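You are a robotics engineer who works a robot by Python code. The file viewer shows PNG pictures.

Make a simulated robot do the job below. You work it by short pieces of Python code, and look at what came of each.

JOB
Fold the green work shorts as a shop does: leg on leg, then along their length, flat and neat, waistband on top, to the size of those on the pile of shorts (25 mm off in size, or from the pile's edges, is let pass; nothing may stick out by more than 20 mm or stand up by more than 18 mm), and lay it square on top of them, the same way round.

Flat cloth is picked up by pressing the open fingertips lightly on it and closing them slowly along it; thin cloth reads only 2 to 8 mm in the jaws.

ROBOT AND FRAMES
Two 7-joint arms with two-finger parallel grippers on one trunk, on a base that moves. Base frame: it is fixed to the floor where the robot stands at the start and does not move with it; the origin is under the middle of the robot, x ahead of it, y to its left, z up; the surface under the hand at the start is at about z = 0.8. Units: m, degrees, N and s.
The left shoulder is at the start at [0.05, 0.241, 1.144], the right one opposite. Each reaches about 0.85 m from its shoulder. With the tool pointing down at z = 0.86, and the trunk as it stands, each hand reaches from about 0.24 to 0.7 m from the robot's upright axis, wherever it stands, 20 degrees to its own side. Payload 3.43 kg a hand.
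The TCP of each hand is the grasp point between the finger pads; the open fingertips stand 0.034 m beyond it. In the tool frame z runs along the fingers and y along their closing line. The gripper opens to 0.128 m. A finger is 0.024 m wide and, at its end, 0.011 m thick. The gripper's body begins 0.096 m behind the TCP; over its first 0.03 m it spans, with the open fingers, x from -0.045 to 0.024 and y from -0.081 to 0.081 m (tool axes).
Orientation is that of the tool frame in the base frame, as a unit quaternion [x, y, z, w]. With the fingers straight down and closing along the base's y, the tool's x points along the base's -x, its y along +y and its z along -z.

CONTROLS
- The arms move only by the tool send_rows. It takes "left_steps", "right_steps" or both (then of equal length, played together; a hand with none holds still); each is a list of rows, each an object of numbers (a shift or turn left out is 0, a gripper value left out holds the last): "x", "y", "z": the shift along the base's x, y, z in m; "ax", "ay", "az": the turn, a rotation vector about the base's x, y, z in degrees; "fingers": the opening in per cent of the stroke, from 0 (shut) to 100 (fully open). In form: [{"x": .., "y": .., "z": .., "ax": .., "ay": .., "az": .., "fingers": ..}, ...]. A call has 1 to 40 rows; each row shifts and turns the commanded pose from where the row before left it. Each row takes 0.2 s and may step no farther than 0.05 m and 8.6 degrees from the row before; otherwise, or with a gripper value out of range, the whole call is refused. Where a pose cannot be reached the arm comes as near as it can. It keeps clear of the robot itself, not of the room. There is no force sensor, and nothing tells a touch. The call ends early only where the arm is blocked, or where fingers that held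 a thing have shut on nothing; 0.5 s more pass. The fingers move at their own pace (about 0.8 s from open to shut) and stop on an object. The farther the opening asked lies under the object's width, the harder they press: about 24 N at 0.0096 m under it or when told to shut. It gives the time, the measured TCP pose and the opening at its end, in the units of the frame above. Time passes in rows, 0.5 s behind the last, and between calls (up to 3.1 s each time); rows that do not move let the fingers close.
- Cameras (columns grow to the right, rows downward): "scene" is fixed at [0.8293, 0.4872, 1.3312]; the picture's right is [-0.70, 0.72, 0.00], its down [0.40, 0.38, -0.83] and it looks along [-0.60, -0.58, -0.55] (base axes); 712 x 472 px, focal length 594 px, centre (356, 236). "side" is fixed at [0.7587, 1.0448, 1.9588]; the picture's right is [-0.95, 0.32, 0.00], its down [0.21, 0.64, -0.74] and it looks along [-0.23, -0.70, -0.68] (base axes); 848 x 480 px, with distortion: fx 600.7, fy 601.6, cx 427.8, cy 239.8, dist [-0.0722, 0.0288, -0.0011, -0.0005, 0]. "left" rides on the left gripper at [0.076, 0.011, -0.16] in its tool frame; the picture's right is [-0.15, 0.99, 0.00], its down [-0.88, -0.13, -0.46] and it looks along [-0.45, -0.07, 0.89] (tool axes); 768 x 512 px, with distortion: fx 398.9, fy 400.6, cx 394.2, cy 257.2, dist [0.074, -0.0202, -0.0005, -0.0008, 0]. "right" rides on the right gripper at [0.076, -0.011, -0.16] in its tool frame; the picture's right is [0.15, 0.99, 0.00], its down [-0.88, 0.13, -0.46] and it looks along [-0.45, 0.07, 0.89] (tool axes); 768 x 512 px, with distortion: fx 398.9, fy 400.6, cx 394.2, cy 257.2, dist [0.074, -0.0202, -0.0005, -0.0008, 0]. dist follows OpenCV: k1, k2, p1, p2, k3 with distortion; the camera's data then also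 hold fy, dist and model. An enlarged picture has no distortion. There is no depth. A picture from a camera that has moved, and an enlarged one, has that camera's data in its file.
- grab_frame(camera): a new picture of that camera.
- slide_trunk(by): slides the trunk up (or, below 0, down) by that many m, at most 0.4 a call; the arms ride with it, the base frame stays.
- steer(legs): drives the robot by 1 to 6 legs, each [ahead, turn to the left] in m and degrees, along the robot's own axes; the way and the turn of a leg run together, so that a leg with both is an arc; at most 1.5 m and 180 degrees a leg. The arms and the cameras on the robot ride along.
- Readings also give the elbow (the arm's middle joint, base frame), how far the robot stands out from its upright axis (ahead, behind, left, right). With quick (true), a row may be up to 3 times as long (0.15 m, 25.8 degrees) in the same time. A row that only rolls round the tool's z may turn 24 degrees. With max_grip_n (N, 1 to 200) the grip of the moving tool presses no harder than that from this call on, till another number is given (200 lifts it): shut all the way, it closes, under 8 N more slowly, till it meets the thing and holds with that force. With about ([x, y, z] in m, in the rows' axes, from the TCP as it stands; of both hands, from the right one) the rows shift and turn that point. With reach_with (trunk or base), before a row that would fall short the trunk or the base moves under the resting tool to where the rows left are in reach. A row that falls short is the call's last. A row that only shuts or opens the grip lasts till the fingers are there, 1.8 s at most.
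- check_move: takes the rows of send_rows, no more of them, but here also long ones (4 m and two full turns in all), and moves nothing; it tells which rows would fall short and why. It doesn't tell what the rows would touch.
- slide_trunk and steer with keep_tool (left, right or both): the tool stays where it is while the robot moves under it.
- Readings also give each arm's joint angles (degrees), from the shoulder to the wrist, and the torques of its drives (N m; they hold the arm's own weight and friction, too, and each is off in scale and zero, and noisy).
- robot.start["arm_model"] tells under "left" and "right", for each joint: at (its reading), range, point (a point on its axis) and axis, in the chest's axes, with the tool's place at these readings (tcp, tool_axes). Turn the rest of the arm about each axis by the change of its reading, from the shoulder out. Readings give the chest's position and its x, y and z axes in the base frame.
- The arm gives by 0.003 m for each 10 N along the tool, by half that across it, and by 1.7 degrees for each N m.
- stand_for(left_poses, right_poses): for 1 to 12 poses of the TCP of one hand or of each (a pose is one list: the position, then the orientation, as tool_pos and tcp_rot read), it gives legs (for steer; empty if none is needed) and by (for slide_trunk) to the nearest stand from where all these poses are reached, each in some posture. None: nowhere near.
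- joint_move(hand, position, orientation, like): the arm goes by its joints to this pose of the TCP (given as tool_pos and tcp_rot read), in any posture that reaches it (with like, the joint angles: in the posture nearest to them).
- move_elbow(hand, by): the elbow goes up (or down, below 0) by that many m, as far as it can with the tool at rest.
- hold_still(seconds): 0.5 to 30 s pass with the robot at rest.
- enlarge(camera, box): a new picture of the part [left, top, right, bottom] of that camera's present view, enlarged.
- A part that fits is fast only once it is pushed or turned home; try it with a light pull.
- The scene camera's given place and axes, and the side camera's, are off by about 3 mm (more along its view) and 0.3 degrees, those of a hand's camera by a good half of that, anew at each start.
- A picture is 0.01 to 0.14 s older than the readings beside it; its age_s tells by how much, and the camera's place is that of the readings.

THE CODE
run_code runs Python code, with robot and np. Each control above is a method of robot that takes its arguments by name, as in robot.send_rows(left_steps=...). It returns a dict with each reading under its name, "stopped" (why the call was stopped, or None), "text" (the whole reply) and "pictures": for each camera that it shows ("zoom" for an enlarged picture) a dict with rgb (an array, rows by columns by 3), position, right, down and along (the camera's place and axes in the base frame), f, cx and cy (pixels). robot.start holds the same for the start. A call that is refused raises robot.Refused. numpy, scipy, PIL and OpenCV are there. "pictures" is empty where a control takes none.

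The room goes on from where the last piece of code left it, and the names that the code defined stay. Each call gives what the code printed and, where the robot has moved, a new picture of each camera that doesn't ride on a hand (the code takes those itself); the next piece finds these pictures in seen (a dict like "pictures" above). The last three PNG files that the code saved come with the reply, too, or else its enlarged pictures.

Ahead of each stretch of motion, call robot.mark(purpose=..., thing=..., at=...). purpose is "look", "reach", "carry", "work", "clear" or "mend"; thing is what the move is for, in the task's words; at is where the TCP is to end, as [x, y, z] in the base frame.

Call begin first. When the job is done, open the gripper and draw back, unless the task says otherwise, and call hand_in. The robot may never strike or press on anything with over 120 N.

Request:
begin()

```text
The code runs in /workdir/runs/start0.
time: 0.0
left_tool_pos: [0.3199, 0.1922, 1.1235]
left_tcp_rot: [-0.001, 1.0, 0.002, 0.001]
left_gripper_width: 0.128
left_joint angles: [-24.1, 136.1, 57.5, 118.0, -43.3, 88.3, -120.3]
left_joint torques: [6.74, 3.31, 4.04, -3.48, 0.17, -0.03, 0.09]
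left_elbow: [0.156, 0.444, 1.354]
right_tool_pos: [0.4202, -0.1327, 1.1253]
right_tcp_rot: [0.0, 1.0, 0.0, 0.001]
right_gripper_width: 0.128
right_joint angles: [129.1, 31.5, -101.6, 94.8, -56.4, 96.9, -118.1]
right_joint torques: [11.19, -0.42, 5.48, -4.37, 0.1, -0.07, 0.06]
right_elbow: [0.266, -0.386, 1.314]
trunk travel left (down, up): [-0.315, 0.086]
robot x, y, heading: [0.0023, -0.0019, 0.0]
stands out: [0.47, 0.28, 0.51, 0.45]
chest position: [-0.0, -0.0, 1.1442]
chest axes: [[1.0, 0.0, 0.0], [0.0, 1.0, 0.0], [0.0, 0.0, 1.0]]
at 0 s; pictures: scene, side
```

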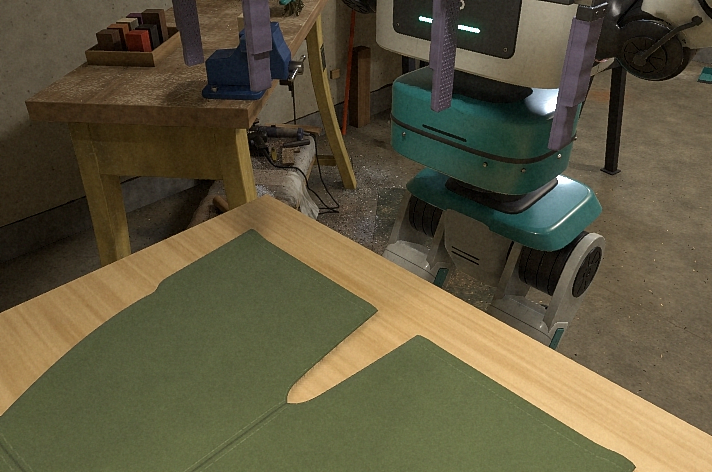

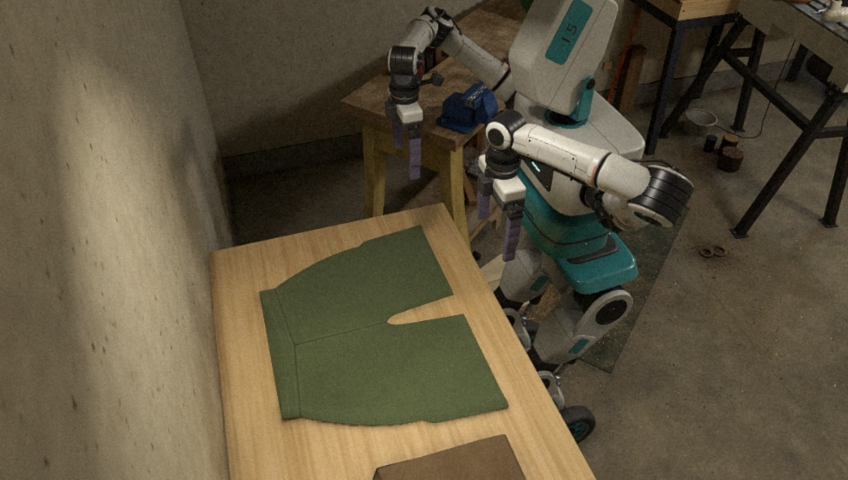

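```python
import json, cv2
from PIL import Image
print(robot.start.keys())
for k,v in robot.start['pictures'].items():
    print(k,{a:b for a,b in v.items() if a!='rgb'})
print(robot.start['arm_model'])
L=robot.grab_frame(camera='left'); R=robot.grab_frame(camera='right')
print(L.keys())
for n,r in (('left',L),('right',R)):
    p=r['pictures'][n]; print({a:b for a,b in p.items() if a!='rgb'})
    Image.fromarray(p['rgb']).save(n+'0.png')
```

```text
dict_keys(['stopped', 'text', 'time', 'left_tool_pos', 'left_tcp_rot', 'left_gripper_width', 'left_joint angles', 'left_joint torques', 'left_elbow', 'right_tool_pos', 'right_tcp_rot', 'right_gripper_width', 'right_joint angles', 'right_joint torques', 'right_elbow', 'trunk travel left (down, up)', 'robot x, y, heading', 'stands out', 'chest position', 'chest axes', 'pictures', 'arm_model'])
scene {'position': array([0.8293, 0.4872, 1.3312]), 'right': array([-0.6966,  0.7174,  0.    ]), 'down': array([ 0.3951,  0.3837, -0.8347]), 'along': array([-0.5988, -0.5815, -0.5507]), 'f': 593.5, 'cx': 356.0, 'cy': 236.0, 'age_s': 0.025}
right {'position': array([ 0.3447, -0.1445,  1.285 ]), 'right': array([-0.1448,  0.9895, -0.0013]), 'down': array([0.88  , 0.1294, 0.457 ]), 'along': array([ 0.4523,  0.065 , -0.8895]), 'f': 398.9, 'cx': 394.2, 'cy': 257.2, 'fy': 400.6, 'dist': array([ 0.074 , -0.0202, -0.0005, -0.0008,  0.    ]), 'model': 'radial', 'age_s': 0.033}
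left {'position': array([0.2442, 0.204 , 1.2825]), 'right': array([0.1464, 0.9892, 0.0022]), 'down': array([ 0.8797, -0.1311,  0.457 ]), 'along': array([ 0.4523, -0.0649, -0.8895]), 'f': 398.9, 'cx': 394.2, 'cy': 257.2, 'fy': 400.6, 'dist': array([ 0.074 , -0.0202, -0.0005, -0.0008,  0.    ]), 'model': 'radial', 'age_s': 0.051}
side {'position': array([0.7587, 1.0448, 1.9588]), 'right': array([-0.949 ,  0.3154,  0.    ]), 'down': array([ 0.2135,  0.6426, -0.7359]), 'along': array([-0.2321, -0.6983, -0.6771]), 'f': 600.7, 'cx': 427.8, 'cy': 239.8, 'fy': 601.6, 'dist': array([-0.0722,  0.0288, -0.0011, -0.0005,  0.    ]), 'model': 'radial', 'age_s': 0.032}
{'left': {'at': [-24.12, 136.14, 57.51, 117.99, -43.35, 88.28, -120.31], 'range': [[-66.0, 170.0], [-23.0, 147.0], [-147.0, 147.0], [2.0, 144.0], [-164.0, 164.0], [-115.0, 115.0], [-172.0, 172.0]], 'point': [[0.05, 0.1767, 0.0], [0.05, 0.2411, 0.0], [0.0774, 0.3056, 0.0612], [0.1559, 0.4438, 0.2103], [0.2165, 0.3675, 0.2218], [0.3196, 0.1916, 0.2154], [0.3197, 0.1918, 0.1604]], 'axis': [[0.0, -1.0, 0.0], [0.9127, 0.0, -0.4087], [-0.2947, -0.6928, -0.6581], [0.6178, 0.3873, -0.6844], [-0.5055, 0.8623, 0.0317], [0.8627, 0.5057, 0.0024], [-0.0012, -0.0027, 1.0]], 'slides': [False, False, False, False, False, False, False], 'tcp': [0.3199, 0.1923, -0.0206], 'tool_axes': [[-1.0, -0.0012, -0.0012], [-0.0012, 1.0, 0.0027], [0.0012, 0.0027, -1.0]]}, 'right': {'at': [129.09, 31.47, -101.65, 94.78, -56.44, 96.91, -118.05], 'range': [[-66.0, 170.0], [-23.0, 147.0], [-147.0, 147.0], [2.0, 144.0], [-164.0, 164.0], [-115.0, 115.0], [-172.0, 172.0]], 'point': [[0.05, -0.1768, 0.0], [0.05, -0.2412, 0.0], [0.1116, -0.2897, 0.05], [0.2657, -0.3863, 0.17], [0.3246, -0.3112, 0.1926], [0.4199, -0.1325, 0.2171], [0.42, -0.1326, 0.1621]], 'axis':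 [[0.0, -1.0, 0.0], [0.6306, 0.0, -0.7761], [0.6619, -0.5221, 0.5378], [-0.5358, 0.1722, 0.8266], [0.4673, 0.8759, 0.1204], [-0.8822, 0.4708, -0.0011], [0.001, -0.0005, -1.0]], 'slides': [False, False, False, False, False, False, False], 'tcp': [0.4202, -0.1327, -0.0189], 'tool_axes': [[-1.0, 0.0006, -0.001], [0.0006, 1.0, -0.0005], [0.001, -0.0005, -1.0]]}}
dict_keys(['stopped', 'text', 'taken', 'pictures'])
{'position': array([0.2442, 0.204 , 1.2825]), 'right': array([0.1464, 0.9892, 0.0022]), 'down': array([ 0.8797, -0.1311,  0.457 ]), 'along': array([ 0.4523, -0.0649, -0.8895]), 'f': 398.9, 'cx': 394.2, 'cy': 257.2, 'fy': 400.6, 'dist': array([ 0.074 , -0.0202, -0.0005, -0.0008,  0.    ]), 'model': 'radial', 'age_s': 0.051}
{'position': array([ 0.3447, -0.1445,  1.285 ]), 'right': array([-0.1448,  0.9895, -0.0013]), 'down': array([0.88  , 0.1294, 0.457 ]), 'along': array([ 0.4523,  0.065 , -0.8895]), 'f': 398.9, 'cx': 394.2, 'cy': 257.2, 'fy': 400.6, 'dist': array([ 0.074 , -0.0202, -0.0005, -0.0008,  0.    ]), 'model': 'radial', 'age_s': 0.033}
at 0 s; pictures: left0.png, right0.png
```

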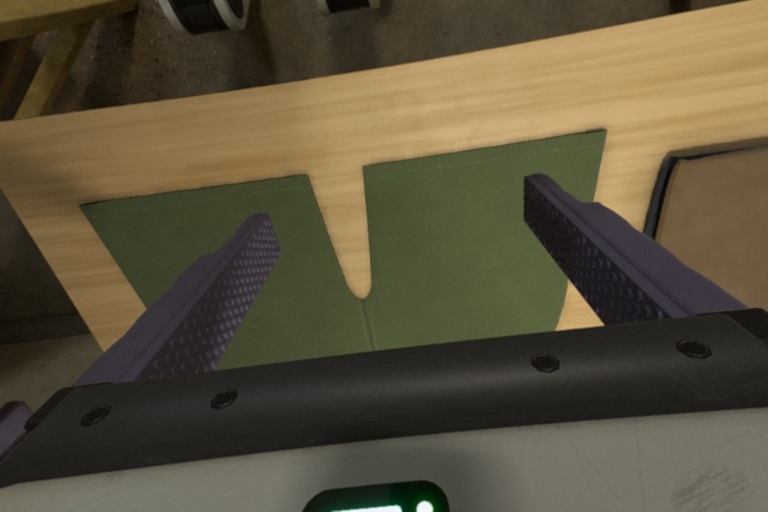

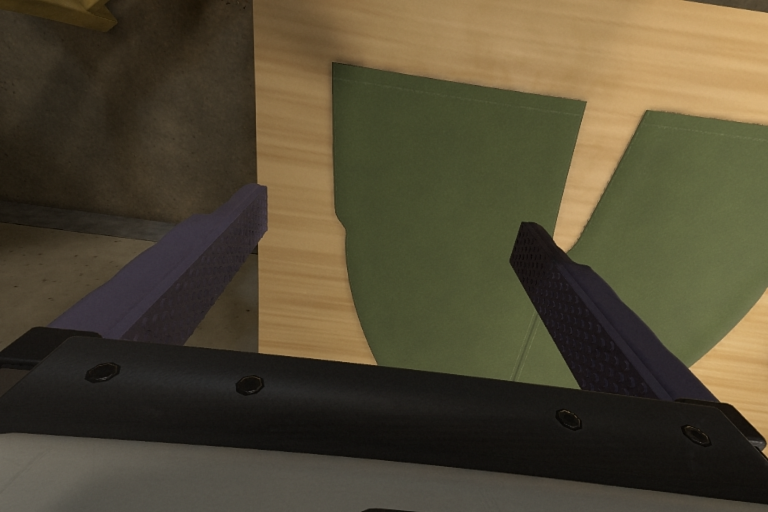

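```python
def K(p): return np.array([[p['f'],0,p['cx']],[0,p.get('fy',p['f']),p['cy']],[0,0,1.]])
def Rm(p): return np.array([p['right'],p['down'],p['along']],float)
def ray(p,uv):
    d=p.get('dist',None)
    if d is None: d=np.zeros(5)
    n=cv2.undistortPoints(np.array([[uv]],float),K(p),np.array(d,float))[0,0]
    v=Rm(p).T@np.array([n[0],n[1],1.]); return np.array(p['position'],float),v/np.linalg.norm(v)
def onz(p,uv,z):
    o,v=ray(p,uv); return o+v*(z-o[2])/v[2]
def proj(p,P):
    P=np.atleast_2d(np.array(P,float)); c=(P-p['position'])@Rm(p).T
    x=c[:,0]/c[:,2]; y=c[:,1]/c[:,2]
    d=p.get('dist',None)
    if d is not None:
        k1,k2,p1,p2,k3=d; r2=x*x+y*y; f=1+k1*r2+k2*r2*r2+k3*r2**3
        x,y=x*f+2*p1*x*y+p2*(r2+2*x*x), y*f+p1*(r2+2*y*y)+2*p2*x*y
        bad=(r2>2.2)|(c[:,2]<0.01)
    else: bad=c[:,2]<0.01
    uv=np.stack([p['f']*x+p['cx'],p.get('fy',p['f'])*y+p['cy']],1); uv[bad]=-1e4
    return uv
def tri(obs):
    A=np.zeros((3,3));b=np.zeros(3);rs=[]
    for p,uv in obs:
        o,v=ray(p,uv);M=np.eye(3)-np.outer(v,v);A+=M;b+=M@o;rs.append((o,M))
    X=np.linalg.solve(A,b); return X,[round(float(np.linalg.norm(M@(X-o))),4) for o,M in rs]
def ortho(p,z,xr=(0.15,0.95),yr=(-0.45,0.95),s=800,grid=True):
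    # up = +x, left = +y
    W=int((yr[1]-yr[0])*s);H=int((xr[1]-xr[0])*s)
    yy,xx=np.meshgrid(yr[1]-(np.arange(W))/s, xr[1]-(np.arange(H))/s)
    uv=proj(p,np.stack([xx.ravel(),yy.ravel(),np.full(xx.size,z)],1)).astype(np.float32)
    im=cv2.remap(np.ascontiguousarray(p['rgb']),uv[:,0].reshape(H,W),uv[:,1].reshape(H,W),cv2.INTER_CUBIC)
    if grid:
        ov=im.copy()
        for x in np.arange(np.ceil(xr[0]*10),xr[1]*10+.01)/10:
            r=int(round((xr[1]-x)*s));cv2.line(ov,(0,r),(W,r),(255,255,255),1)
        for y in np.arange(np.ceil(yr[0]*10),yr[1]*10+.01)/10:
            c=int(round((yr[1]-y)*s));cv2.line(ov,(c,0),(c,H),(255,255,255),1)
        im=cv2.addWeighted(im,.75,ov,.25,0)
        for x in np.arange(np.ceil(xr[0]*10),xr[1]*10+.01)/10:
            r=int(round((xr[1]-x)*s));cv2.putText(im,'%.1f'%x,(2,r-2),0,.4,(255,255,0),1)
        for y in np.arange(np.ceil(yr[0]*10),yr[1]*10+.01)/10:
            c=int(round((yr[1]-y)*s));cv2.putText(im,'%.1f'%y,(c+2,12),0,.4,(255,255,0),1)
    return im
def save(im,n): Image.fromarray(im).save(n)
np.set_printoptions(precision=4,suppress=True)
P0=dict(robot.start['pictures']); P0['left']=L['pictures']['left'];P0['right']=R['pictures']['right']
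sc,sd,lc,rc=P0['scene'],P0['side'],P0['left'],P0['right']
print('right hem outer',tri([(sc,(252,229)),(sd,(420.5,226)),(lc,(80,205)),(rc,(332,62))]))
print('right hem inner',tri([(sc,(378,310)),(sd,(454,295)),(lc,(308,174)),(rc,(586,101))]))
print('left hem inner',tri([(sc,(418,334)),(sd,(464,314)),(lc,(363,166)),(rc,(647,110))]))
print('left hem outer',tri([(sd,(508,408)),(lc,(606,129))]))
print('crotch',tri([(sc,(288,403)),(sd,(388,322)),(lc,(362,299))]))
print('table corner',tri([(sc,(266,194)),(sd,(443,203))]))
print('pile corner',tri([(sd,(505,434)),(lc,(668,152))]))
save(ortho(sd,0.8),'o_side.png');save(ortho(lc,0.8),'o_left.png')
z=robot.enlarge(camera='side',box=[350,380,600,480]); save(z['pictures']['zoom']['rgb'],'z.png')
```

```text
right hem outer (array([ 0.3638, -0.2061,  0.8036]), [0.0033, 0.0025, 0.0056, 0.0049])
right hem inner (array([0.3643, 0.0766, 0.8009]), [0.0008, 0.0034, 0.0055, 0.0036])
left hem inner (array([0.3639, 0.1458, 0.8022]), [0.001, 0.0035, 0.0048, 0.0044])
left hem outer (array([0.3647, 0.428 , 0.8061]), [0.004, 0.004])
crotch (array([0.5513, 0.1103, 0.8004]), [0.0023, 0.0043, 0.0035])
table corner (array([ 0.2647, -0.2917,  0.7991]), [0.0015, 0.0015])
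pile corner (array([0.3991, 0.4906, 0.8191]), [0.0052, 0.0052])
at 0 s; pictures: o_side.png, o_left.png, z.png
```

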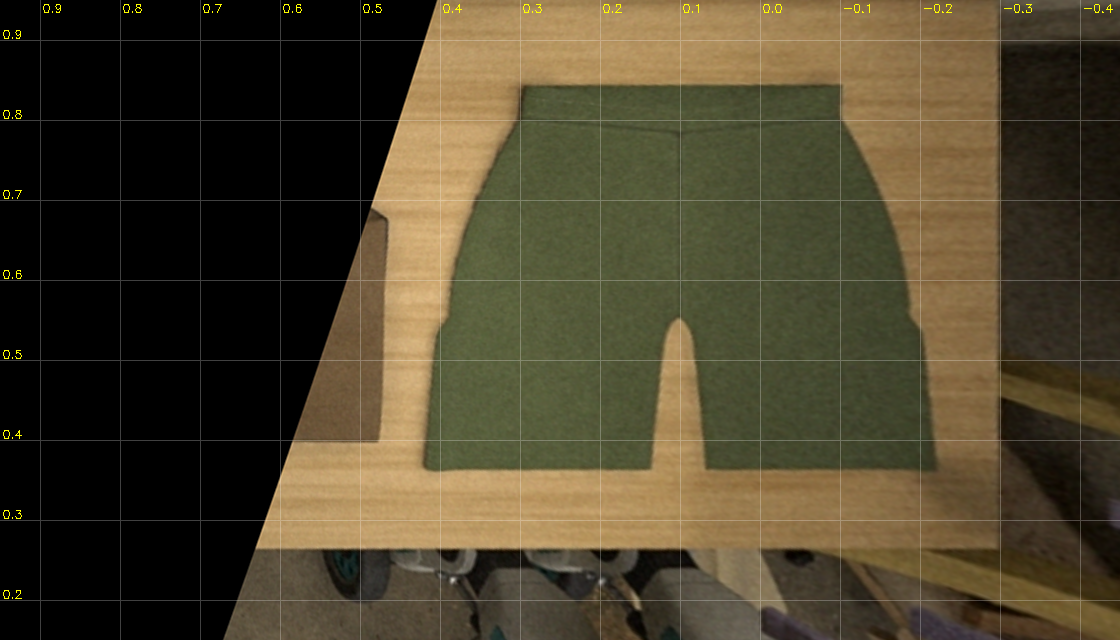

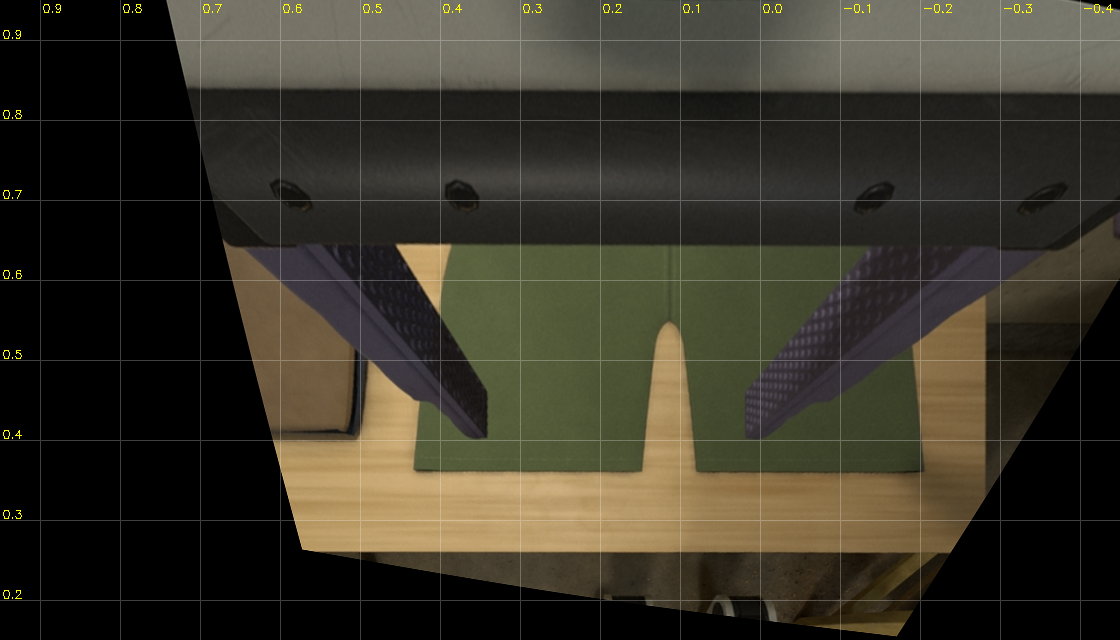

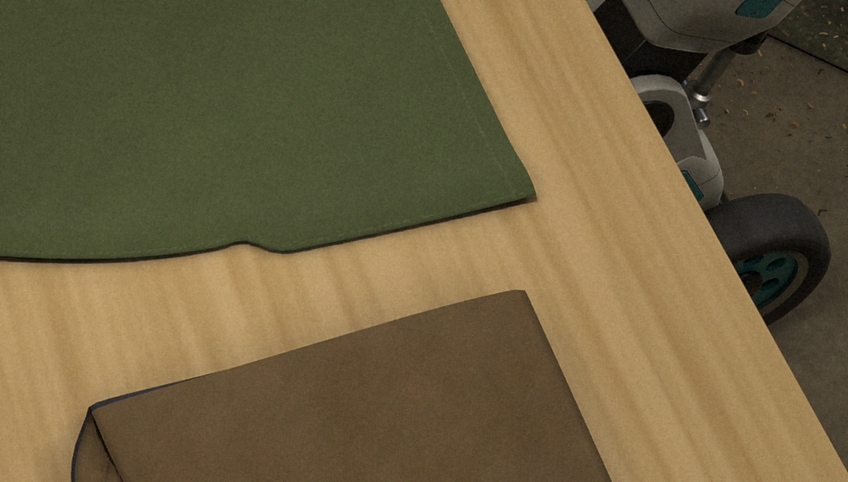

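```python
z=robot.enlarge(camera='side',box=[360,420,530,480]); save(z['pictures']['zoom']['rgb'],'z1.png')
z=robot.enlarge(camera='left',box=[590,110,768,320]); save(z['pictures']['zoom']['rgb'],'z2.png')
z=robot.enlarge(camera='side',box=[220,210,540,440]); save(z['pictures']['zoom']['rgb'],'z3.png')
```

```text
at 0 s; pictures: z1.png, z2.png, z3.png
```

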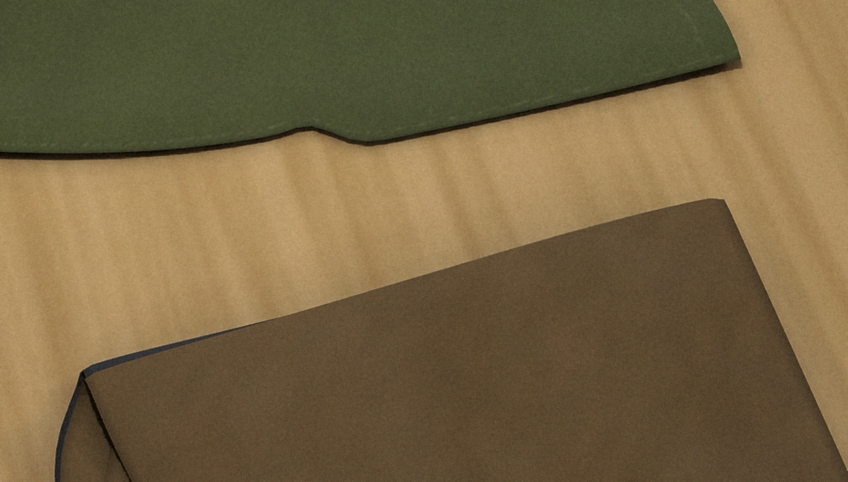

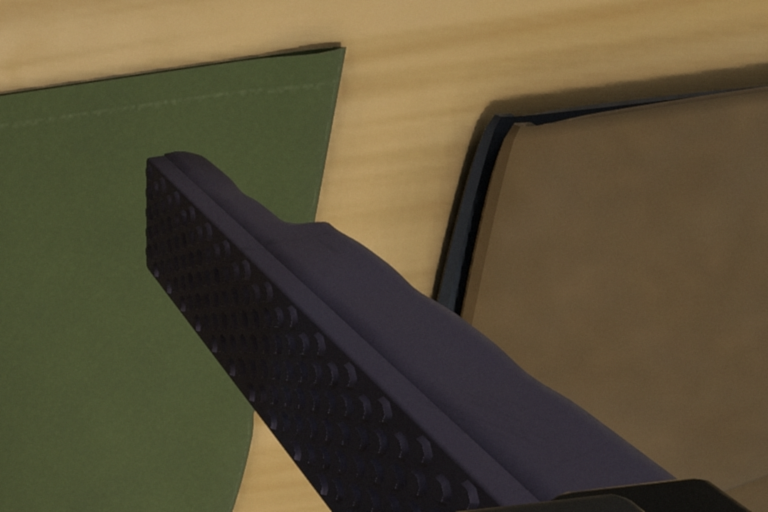

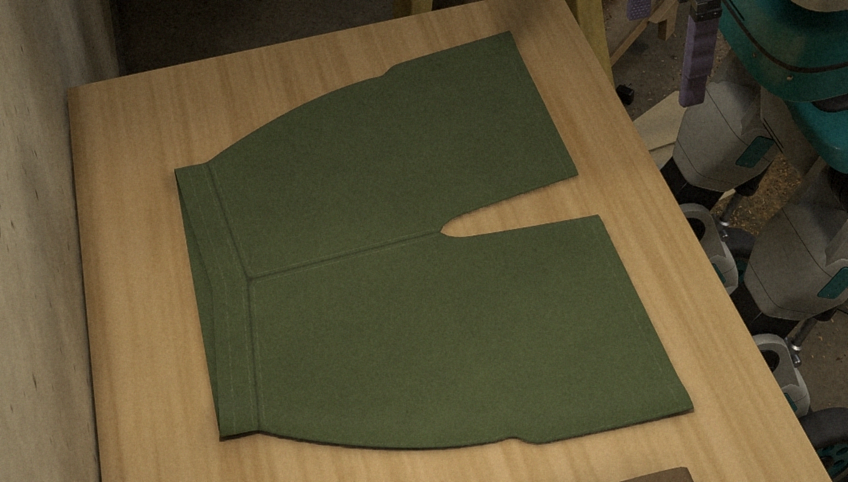

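```python
from scipy.spatial.transform import Rotation as Rot, Slerp
state={k:v for k,v in robot.start.items() if k!='pictures'}
def upd(r):
    for k,v in r.items():
        if k!='pictures': state[k]=v
    return r
def show(r=None):
    r=r or state
    for k in ('stopped','time','left_tool_pos','left_tcp_rot','left_gripper_width','left_joint angles','left_elbow','right_tool_pos','right_tcp_rot','right_gripper_width','right_joint angles','right_elbow','robot x, y, heading','chest position','stands out'):
        if k in r: print(k,r[k])
def smooth(n):
    t=np.arange(n+1)/n; return t*t*(3-2*t)*0.6+0.4*t
d=np.array([0.44,0.58,1.15])-np.array(state['left_tool_pos'])
s=np.diff(smooth(12))
rows=[dict(x=d[0]*a,y=d[1]*a,z=d[2]*a) for a in s]
print(robot.check_move(left_steps=rows)['text'])
robot.mark(purpose='look',thing='pile of shorts',at=[0.44,0.58,1.15])
r=upd(robot.send_rows(left_steps=rows)); show(r)
l1=robot.grab_frame(camera='left')['pictures']['left']; save(l1['rgb'],'l1.png')
save(ortho(l1,0.83,xr=(0.3,0.8),yr=(0.35,0.95),s=1500),'o.png')
```

```text
left hand would fall short: row 10, 11, 12 (row 10: joint 6, 7 at its end (1 is at the shoulder); short by 0.035 m and 0.0 degrees; another posture of the arm reaches the last pose; with reach_with the robot looks for a place from which the rows are in reach)
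stopped None
time 2.8
left_tool_pos [0.4158, 0.504, 1.1444]
left_tcp_rot [0.0, 1.0, 0.003, 0.003]
left_gripper_width 0.128
left_joint angles [-39.1, 113.6, 63.9, 75.3, -77.0, 115.1, -172.8]
left_elbow [0.145, 0.518, 1.248]
right_tool_pos [0.42, -0.1328, 1.1254]
right_tcp_rot [0.0, 1.0, 0.0, 0.001]
right_gripper_width 0.128
right_joint angles [129.1, 31.5, -101.6, 94.8, -56.4, 96.9, -118.0]
right_elbow [0.266, -0.386, 1.314]
robot x, y, heading [0.0023, -0.0019, 0.0]
chest position [-0.0001, -0.0002, 1.1443]
stands out [0.47, 0.28, 0.58, 0.45]
at 3 s; pictures: scene, side, l1.png, o.png
```

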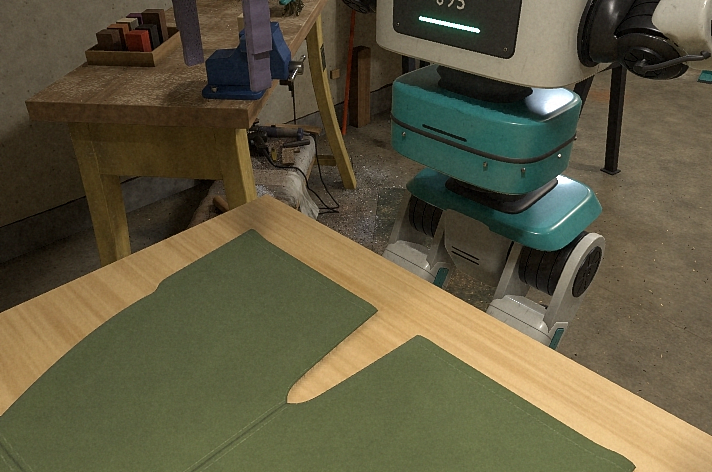

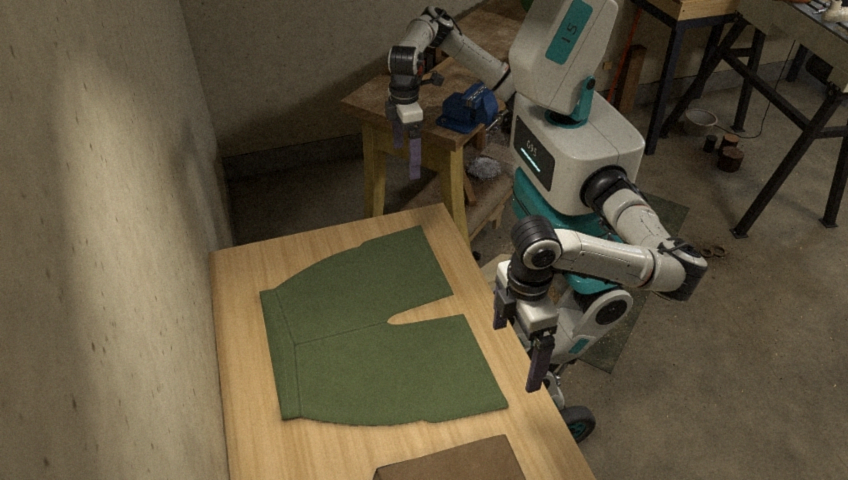

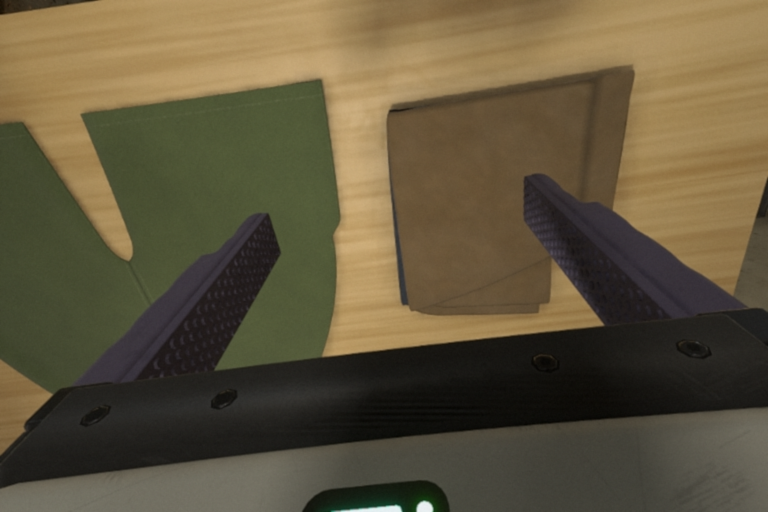

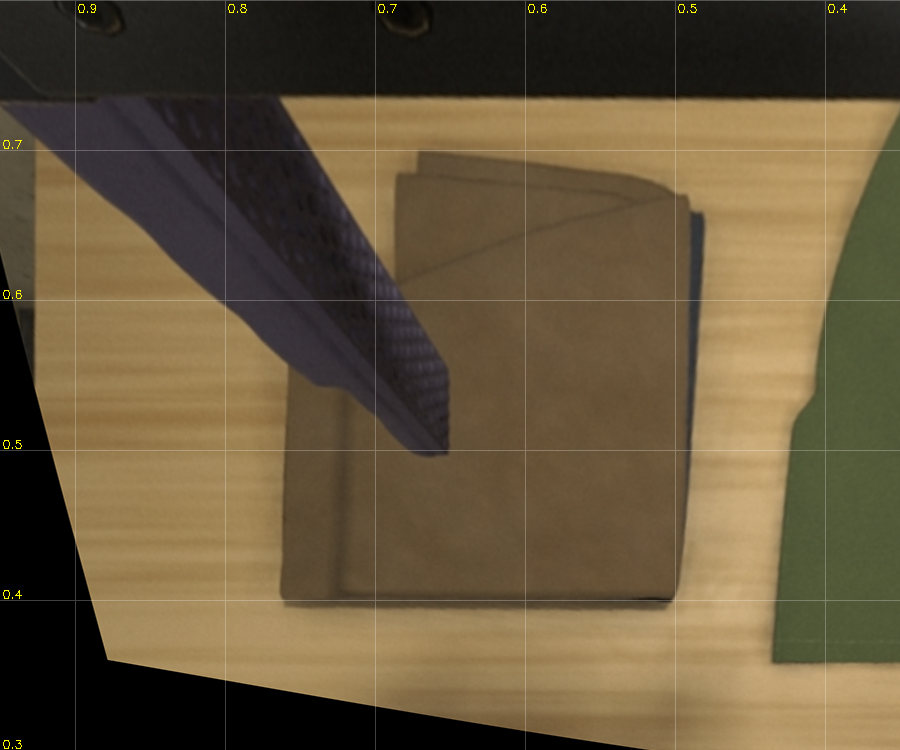

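```python
z=robot.enlarge(camera='left',box=[330,50,720,330]); lz=z['pictures']['zoom']; save(lz['rgb'],'z1.png')
print({a:b for a,b in lz.items() if a!='rgb'})
z=robot.enlarge(camera='left',box=[380,230,580,330]); lz2=z['pictures']['zoom']; save(lz2['rgb'],'z2.png')
z=robot.enlarge(camera='left',box=[370,50,650,150]); lz3=z['pictures']['zoom']; save(lz3['rgb'],'z3.png')
```

```text
{'position': array([0.3394, 0.5155, 1.3031]), 'right': array([0.147 , 0.9891, 0.0044]), 'down': array([ 0.8783, -0.1326,  0.4595]), 'along': array([ 0.455 , -0.0636, -0.8882]), 'f': 744.2, 'cx': 150.6, 'cy': 377.3, 'age_s': 0.029}
at 3 s; pictures: z1.png, z2.png, z3.png
```

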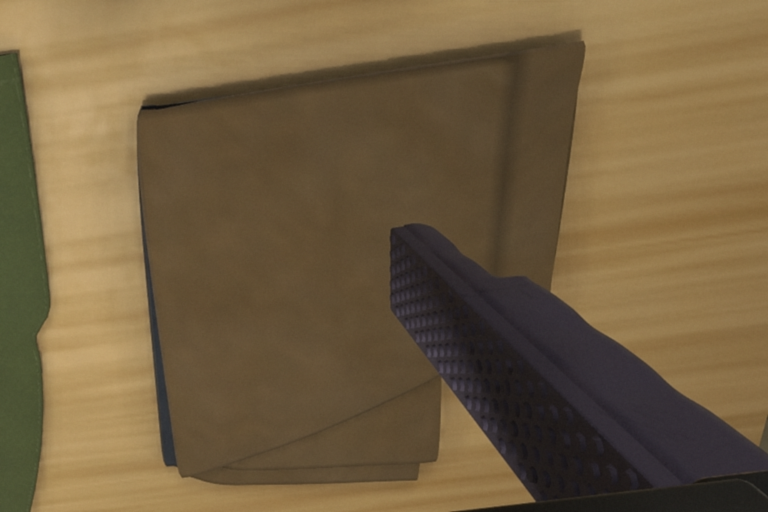

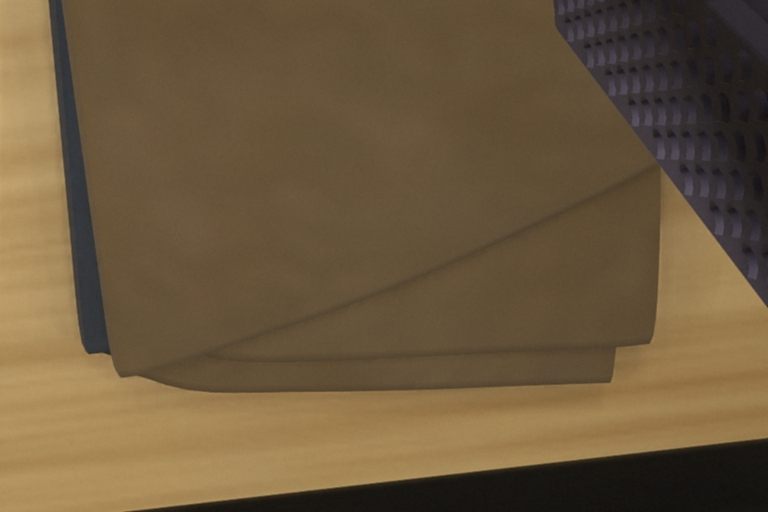

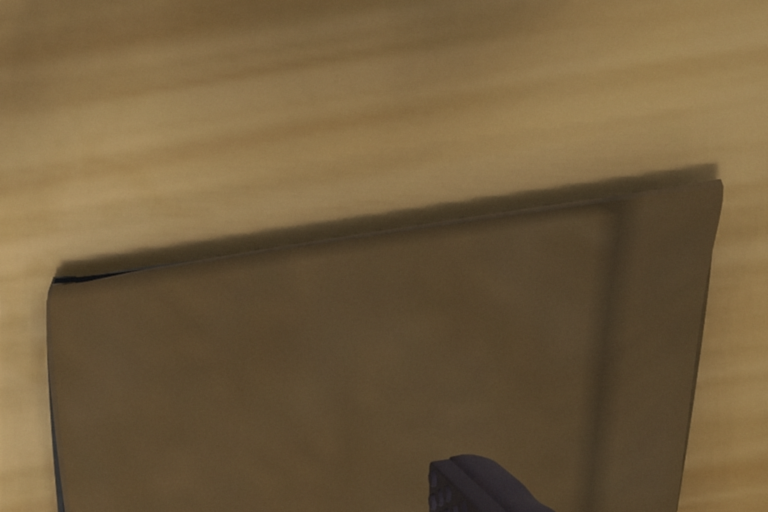

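```python
zs=robot.enlarge(camera='side',box=[360,420,530,480])['pictures']['zoom']
def stretch(im,lo=1,hi=99):
    a=im.astype(float); l,h=np.percentile(a,lo),np.percentile(a,hi); return np.clip((a-l)/(h-l)*255,0,255).astype(np.uint8)
save(zs['rgb'],'z1.png')
# calibration check on green corners
print('left hem outer',tri([(lc,(606,129)),(l1,(321,79))]), onz(l1,(321,79),0.804), onz(lc,(606,129),0.804))
print('left hem inner',tri([(lc,(363,166)),(l1,(82,114))]))
print('crotch',tri([(lc,(362,299)),(l1,(129,261))]))
print('pile near right',tri([(lc,(671,157)),(l1,(391,111))]),tri([(sd,(505,434)),(l1,(391,111))]))
print('pile far right',tri([(zs,(84,372)),(lz2,(122,376))]))
for z in (0.82,0.83):
    print(z,[onz(lz,uv,z) for uv in [(143,108),(584,42),(552,290),(182,477),(437,460),(417,479),(437,378)]])
o=ortho(lz,0.825,xr=(0.35,0.75),yr=(0.44,0.82),s=2200,grid=False)
g=cv2.cvtColor(o,cv2.COLOR_RGB2GRAY); g=cv2.GaussianBlur(g,(0,0),1.2); g=np.clip((g.astype(float)-55)*5,0,255).astype(np.uint8); save(g,'o.png')
```

```text
left hem outer (array([0.3606, 0.431 , 0.8047]), [0.0011, 0.0011]) [0.3596 0.4313 0.804 ] [0.3618 0.4311 0.804 ]
left hem inner (array([0.3612, 0.1496, 0.7987]), [0.0007, 0.0007])
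crotch (array([0.5505, 0.1129, 0.7967]), [0.0007, 0.0007])
pile near right (array([0.404 , 0.5043, 0.8085]), [0.0006, 0.0006]) (array([0.4045, 0.5008, 0.8357]), [0.0063, 0.0063])
pile far right (array([0.6756, 0.4885, 0.8293]), [0.0058, 0.0058])
0.82 [array([0.4016, 0.5037, 0.82  ]), array([0.4035, 0.7685, 0.82  ]), array([0.5611, 0.7651, 0.82  ]), array([0.6778, 0.4923, 0.82  ]), array([0.6917, 0.6903, 0.82  ]), array([0.7075, 0.6752, 0.82  ]), array([0.6188, 0.6883, 0.82  ])]
0.83 [array([0.4003, 0.504 , 0.83  ]), array([0.4021, 0.7632, 0.83  ]), array([0.5565, 0.7599, 0.83  ]), array([0.6708, 0.4928, 0.83  ]), array([0.6844, 0.6867, 0.83  ]), array([0.6998, 0.6719, 0.83  ]), array([0.613 , 0.6847, 0.83  ])]
at 3 s; pictures: z1.png, o.png
```

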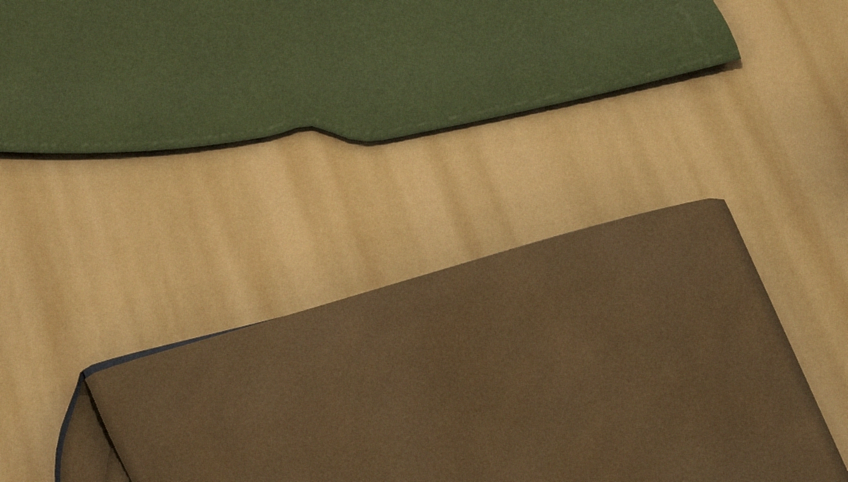

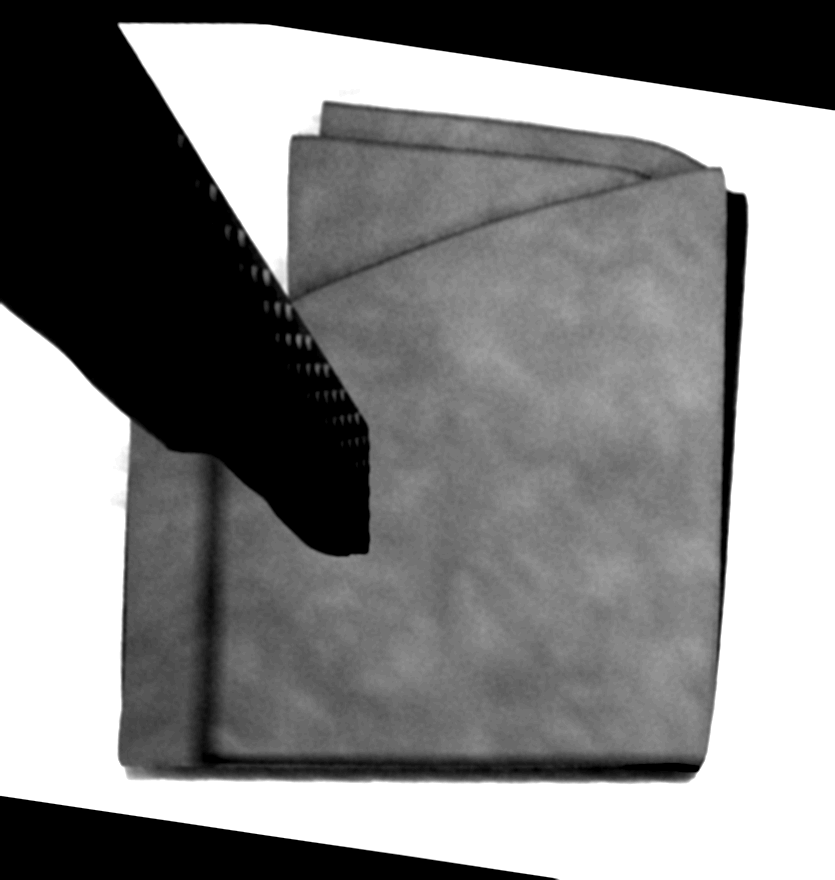

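```python
z=robot.enlarge(camera='side',box=[245,340,385,430])['pictures']['zoom']; save(stretch(z['rgb']),'z1.png')
z=robot.enlarge(camera='scene',box=[270,290,440,410])['pictures']['zoom']; save(z['rgb'],'z2.png')
z=robot.enlarge(camera='side',box=[240,270,360,360])['pictures']['zoom']; save(stretch(z['rgb']),'z3.png')
```

```text
at 3 s; pictures: z1.png, z2.png, z3.png
```

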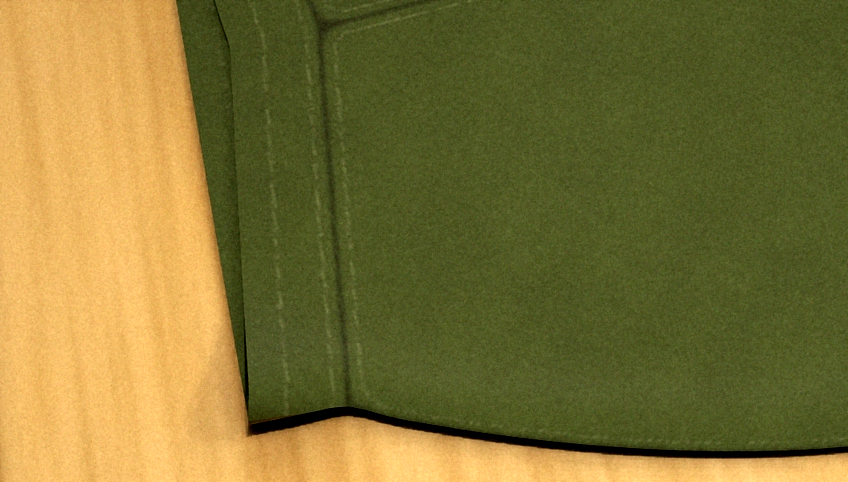

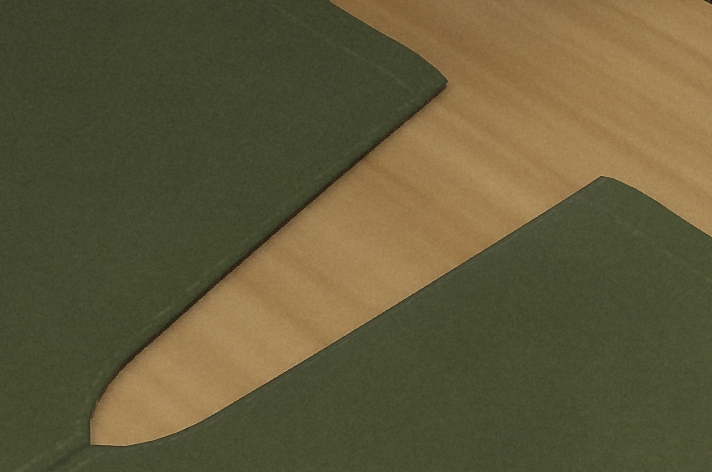

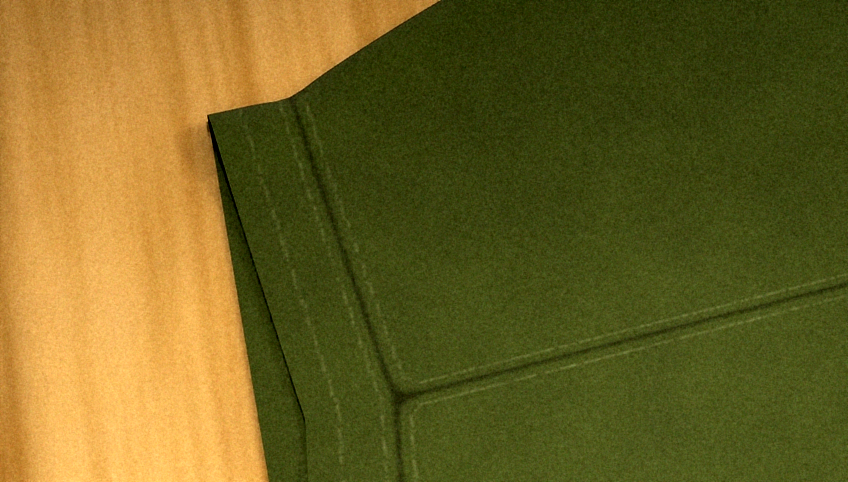

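```python
AM=robot.start['arm_model']
def fk(hand,q,full=False):
    m=AM[hand]; R=np.eye(3); t=np.zeros(3); pts=[];axs=[]
    for i in range(7):
        a=np.array(m['axis'][i]);a=a/np.linalg.norm(a); p=np.array(m['point'][i])
        pts.append(R@p+t); axs.append(R@a)
        Ri=Rot.from_rotvec(a*np.radians(q[i]-m['at'][i])).as_matrix()
        t=t+R@(p-Ri@p); R=R@Ri
    P=R@np.array(m['tcp'])+t; T=R@np.array(m['tool_axes']).T
    return (P,T,np.array(pts),np.array(axs)) if full else (P,T)
P,T=fk('left',state['left_joint angles']); print(P+state['chest position'],Rot.from_matrix(T).as_quat(),state['left_tool_pos'])
sd1=seen['side']; sc1=seen['scene']
z=robot.enlarge(camera='side',box=[440,120,680,460])['pictures']['zoom']; save(z['rgb'],'z1.png'); zs2=z
z=robot.enlarge(camera='scene',box=[360,0,700,360])['pictures']['zoom']; save(z['rgb'],'z2.png'); zc2=z
print(onz(lc,(205,20),0.1),onz(lc,(348,5),0.1))
print(onz(sd,(575,425),0.1))
print(tri([(sc1,(445,25)),(sd1,(536,167))]))
```

```text
[0.4159 0.5041 1.1445] [-0.0003  1.      0.0026  0.0025] [0.4158, 0.504, 1.1444]
[ 0.1234 -0.2506  0.1   ] [0.1396 0.1071 0.1   ]
[-0.0635  0.1839  0.1   ]
(array([0.1436, 0.0013, 1.1191]), [0.0108, 0.0108])
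at 3 s; pictures: z1.png, z2.png
```

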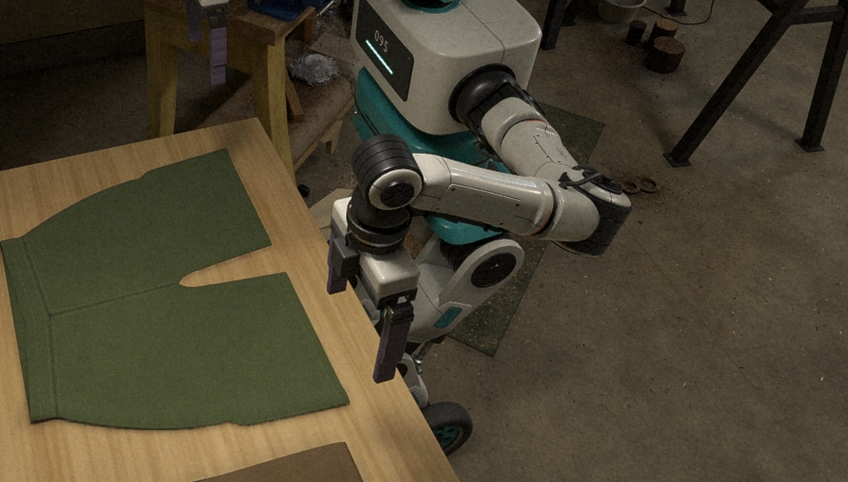

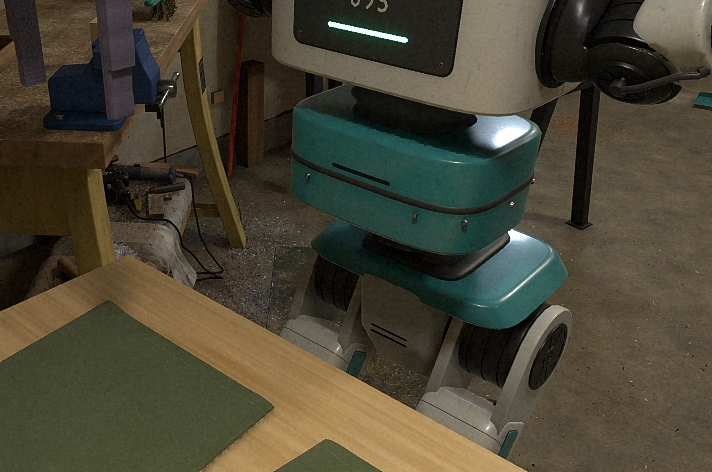

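```python
def hit(p,uv,ax,val):
    o,v=ray(p,uv); return o+v*(val-o[ax])/v[ax]
for n,uv in dict(bar=(354,32),slot=(361,173),notch=(402,284),vent=(389,337),bellybot=(362,233)).items(): print(n,hit(zc2,uv,1,0.0))
print('left hip axis',hit(zc2,(549,353),1,0.19),hit(zs2,(492,268),1,0.19), tri([(zc2,(549,353)),(zs2,(492,268))]))
print('left thigh badge',tri([(zc2,(510,443)),(zs2,(447,316))]))
print('hip plate corner',tri([(zc2,(490,322)),(zs2,(452,243))]))
def gmask(im):
    a=cv2.GaussianBlur(im.astype(np.float32),(0,0),0.7); return (a[...,1]-a[...,0])/(a.sum(2)+20)
for n,p in (('sc',sc),('sd',sd),('lc',lc),('rc',rc),('l1',l1)):
    o=ortho(p,0.802,xr=(0.3,0.9),yr=(-0.3,0.5),s=2000,grid=False)
    m=(gmask(o)>0.0)&(o[...,1]>o[...,2]*1.25)&(o[...,1]>35)
    out=[]
    for x in (0.38,0.45,0.52,0.6,0.7,0.82):
        row=m[int((0.9-x)*2000)].astype(np.uint8); row=cv2.morphologyEx(row[None],cv2.MORPH_OPEN,np.ones((1,15)))[0]
        e=np.nonzero(np.diff(row.astype(int)))[0]; out.append((x,np.round(0.5-(e+.5)/2000,4).tolist()))
    print(n,out)
    out=[]
    for y in (-0.19,-0.08,0.05,0.11,0.17,0.29,0.41):
        col=m[:,int((0.5-y)*2000)].astype(np.uint8); col=cv2.morphologyEx(col[None],cv2.MORPH_OPEN,np.ones((1,15)))[0]
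        e=np.nonzero(np.diff(col.astype(int)))[0]; out.append((y,np.round(0.9-(e+.5)/2000,4).tolist()))
    print('   ',out)
```

```text
bar [0.1694 0.     1.1316]
slot [0.1356 0.     0.9677]
notch [0.0141 0.     0.7638]
vent [0.0307 0.     0.6817]
bellybot [0.1224 0.     0.8847]
left hip axis [-0.0718  0.19    0.6968] [-0.0508  0.19    0.7145] (array([-0.047 ,  0.1959,  0.7171]), [0.0035, 0.0035])
left thigh badge (array([0.0382, 0.2066, 0.6177]), [0.0016, 0.0016])
hip plate corner (array([0.0205, 0.1415, 0.7662]), [0.0038, 0.0038])
sc [(0.38, [0.4192, 0.1472, 0.0767, -0.2073]), (0.45, [0.3472, 0.1397, 0.0827, -0.1987]), (0.52, [0.2752, 0.1312, 0.0922, -0.1923]), (0.6, [0.1927, -0.1687]), (0.7, [0.0898, -0.1428]), (0.82, [])]
    [(-0.19, [0.5302, 0.4812, 0.4808, 0.4422, 0.4402, 0.3683]), (-0.08, [0.7972, 0.7848, 0.7842, 0.3653]), (0.05, [0.7388, 0.3643]), (0.11, [0.6802, 0.6353, 0.6342, 0.5562]), (0.17, [0.6218, 0.3638]), (0.29, [0.5058, 0.3643]), (0.41, [0.3892, 0.3608])]
sd [(0.38, [0.4158, 0.1412, 0.0672, -0.0883, -0.0918, -0.2068]), (0.45, [0.4112, 0.1347, 0.0722, -0.2033]), (0.52, [0.4042, 0.1277, 0.0807, -0.1957]), (0.6, [0.3828, -0.1753]), (0.7, [0.3512, -0.1452]), (0.82, [0.2972, -0.0903])]
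    [(-0.19, [0.5388, 0.4298, 0.4252, 0.3688]), (-0.08, [0.8412, 0.7148, 0.7128, 0.3678]), (0.05, [0.8408, 0.6402, 0.6393, 0.3683]), (0.11, [0.8408, 0.5568]), (0.17, [0.8402, 0.4528, 0.4522, 0.3658]), (0.29, [0.8408, 0.3683]), (0.41, [0.4678, 0.3653])]
lc [(0.38, [0.4298, 0.1482, 0.0812, -0.1993]), (0.45, [0.3418, 0.1412, 0.0878, 0.0207, -0.0888, -0.1927]), (0.52, [0.3798, 0.1332, 0.0952, -0.0312]), (0.6, [0.3932, -0.0998]), (0.7, []), (0.82, [])]
    [(-0.19, [0.4758, 0.3618]), (-0.08, [0.6428, 0.5772, 0.4468, 0.3608]), (0.05, [0.6433, 0.3618]), (0.11, [0.6442, 0.5482]), (0.17, [0.6453, 0.3618]), (0.29, [0.6442, 0.3623]), (0.41, [0.4452, 0.3628])]
rc [(0.38, [0.2878, 0.1427, 0.0737, -0.2073]), (0.45, [0.3302, 0.1367, 0.0807, -0.2013]), (0.52, [0.3722, 0.1282, 0.0882, 0.0772, 0.0448, -0.1947]), (0.6, [0.3898, 0.2047, 0.0672, -0.1727]), (0.7, [0.3622, 0.3438, 0.1528, -0.1432]), (0.82, [])]
    [(-0.19, [0.5408, 0.3688]), (-0.08, [0.7828, 0.3683]), (0.05, [0.7818, 0.5798, 0.5152, 0.3683]), (0.11, [0.7798, 0.6502]), (0.17, [0.7802, 0.7218, 0.5752, 0.3683]), (0.29, [0.6622, 0.3832]), (0.41, [])]
l1 [(0.38, [0.4282, 0.1502, 0.0832, 0.0438]), (0.45, [0.4222, 0.1432, 0.0898, -0.0008]), (0.52, [0.4158, 0.3233, 0.2788, 0.1352, 0.0978, -0.0443]), (0.6, [0.3928, 0.2932, 0.1468, -0.0938]), (0.7, [0.3608, 0.2078, -0.0008, -0.1278]), (0.82, [])]
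    [(-0.19, []), (-0.08, [0.7483, 0.5778]), (0.05, [0.6678, 0.3698]), (0.11, [0.6233, 0.5452]), (0.17, [0.7572, 0.7438, 0.5818, 0.3608]), (0.29, [0.7572, 0.6042, 0.5112, 0.3608]), (0.41, [0.5352, 0.3608])]
at 3 s; pictures: none, as the robot has not moved
```

```python
from scipy.optimize import least_squares
LIM={h:np.array(AM[h]['range']) for h in AM}
# fast FK
_ax={h:np.array([np.array(a)/np.linalg.norm(a) for a in AM[h]['axis']]) for h in AM}
_K={h:np.array([[[0,-a[2],a[1]],[a[2],0,-a[0]],[-a[1],a[0],0]] for a in _ax[h]]) for h in AM}
_pt={h:np.array(AM[h]['point']) for h in AM}; _at={h:np.array(AM[h]['at']) for h in AM}
def fk(hand,q,full=False):
    R=np.eye(3); t=np.zeros(3); pts=np.zeros((7,3));axs=np.zeros((7,3)); dq=np.radians(np.array(q)-_at[hand])
    for i in range(7):
        p=_pt[hand][i]; Kk=_K[hand][i]; pts[i]=R@p+t; axs[i]=R@_ax[hand][i]
        Ri=np.eye(3)+np.sin(dq[i])*Kk+(1-np.cos(dq[i]))*Kk@Kk
        t=t+R@(p-Ri@p); R=R@Ri
    P=R@np.array(AM[hand]['tcp'])+t; T=R@np.array(AM[hand]['tool_axes']).T
    return (P,T,pts,axs) if full else (P,T)
def Rz(d): return Rot.from_euler('z',d,degrees=True).as_matrix()
def Rx(d): return Rot.from_euler('x',d,degrees=True).as_matrix()
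def Ry(d): return Rot.from_euler('y',d,degrees=True).as_matrix()
D0=np.diag([-1.,1,-1])
def ori(az,lean,roll=0):
    # fingers lean toward azimuth az by 'lean' (camera on top, on the az side); roll: extra lean about the ridge (az) axis
    return Rz(az)@Rx(roll)@Ry(-lean)@np.diag([1.,-1,-1])
def ik(hand,P,T,stance,q0,it=60,mid=0.02):
    bx,by,hd,bz=stance; Rb=Rz(hd); Pc=Rb.T@(np.array(P)-[bx,by,bz]); Tc=Rb.T@T
    q=np.array(q0,float); lo,hi=LIM[hand][:,0],LIM[hand][:,1]
    for k in range(it):
        p,t,pts,axs=fk(hand,q,True)
        e=np.r_[Pc-p,0.3*Rot.from_matrix(Tc@t.T).as_rotvec()]
        J=np.r_[np.cross(axs,p-pts).T,0.3*axs.T]
        m=np.minimum(q-lo,hi-q); g=np.where(m<25,(25-m)/25,0)*np.sign((lo+hi)/2-q)*mid*(k<it-15)*5
        Ji=J.T@np.linalg.inv(J@J.T+2e-4*np.eye(6)); dq=Ji@e+(np.eye(7)-Ji@J)@g
        n=np.abs(dq).max(); dq*=min(1,0.25/(n+1e-9)); q=np.clip(q+np.degrees(dq),lo,hi)
        if n<1e-4: break
    p,t,pts,axs=fk(hand,q,True)
    return q,np.linalg.norm(Pc-p),np.degrees(Rot.from_matrix(Tc@t.T).magnitude()),pts@Rb.T+[bx,by,bz]
for h in ('left','right'):
    q=np.array(AM[h]['at']); 
    for q4 in (2,15,25,40):
        q[3]=q4; _,_,pts,_=fk(h,q,True); print(h,q4,round(np.linalg.norm(pts[5]-pts[1]),4),end='; ')
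print()
for n,p,h,s in (('left',lc,'left',robot.start),('right',rc,'right',robot.start)):
    T=Rot.from_quat(s[h+'_tcp_rot']).as_matrix(); P=np.array(s[h+'_tool_pos'])
    pts=[P+T@np.array([a,b,0.034]) for a in (0.012,-0.012) for b in (-0.075,-0.064,0.064,0.075)]
    print(n,np.round(proj(p,pts),1).tolist())
z=robot.enlarge(camera='right',box=[190,150,320,260])['pictures']['zoom']
T=Rot.from_quat(state['right_tcp_rot']).as_matrix(); P=np.array(state['right_tool_pos'])
im=z['rgb'].copy()
for uv in proj(z,[P+T@np.array([a,b,c]) for a in (0.012,-0.012) for b in (-0.075,-0.064) for c in (0.034,0.0)]): cv2.circle(im,(int(uv[0]),int(uv[1])),4,(255,0,0),1)
save(im,'z1.png')
z=robot.enlarge(camera='scene',box=[160,0,300,110])['pictures']['zoom']; im=stretch(z['rgb'])
for uv in proj(z,[P+T@np.array([a,b,c]) for a in (0.012,-0.012) for b in (-0.075,-0.064,0.064,0.075) for c in (0.034,)]): cv2.circle(im,(int(uv[0]),int(uv[1])),4,(255,0,0),1)
save(im,'z2.png')
```

```text
left 2 0.6107; left 15 0.6101; left 25 0.6043; left 40 0.587; right 2 0.6106; right 15 0.61; right 25 0.6042; right 40 0.5869; 
left [[244.1, 216.5], [265.2, 213.6], [518.2, 177.1], [541.4, 173.6], [258.5, 257.9], [278.5, 255.2], [518.4, 222.5], [540.3, 219.5]]
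right [[247.5, 173.2], [270.6, 176.6], [523.1, 212.5], [544.1, 215.4], [248.7, 218.9], [270.6, 221.9], [509.9, 254.1], [529.9, 256.8]]
at 3 s; pictures: z1.png, z2.png
```

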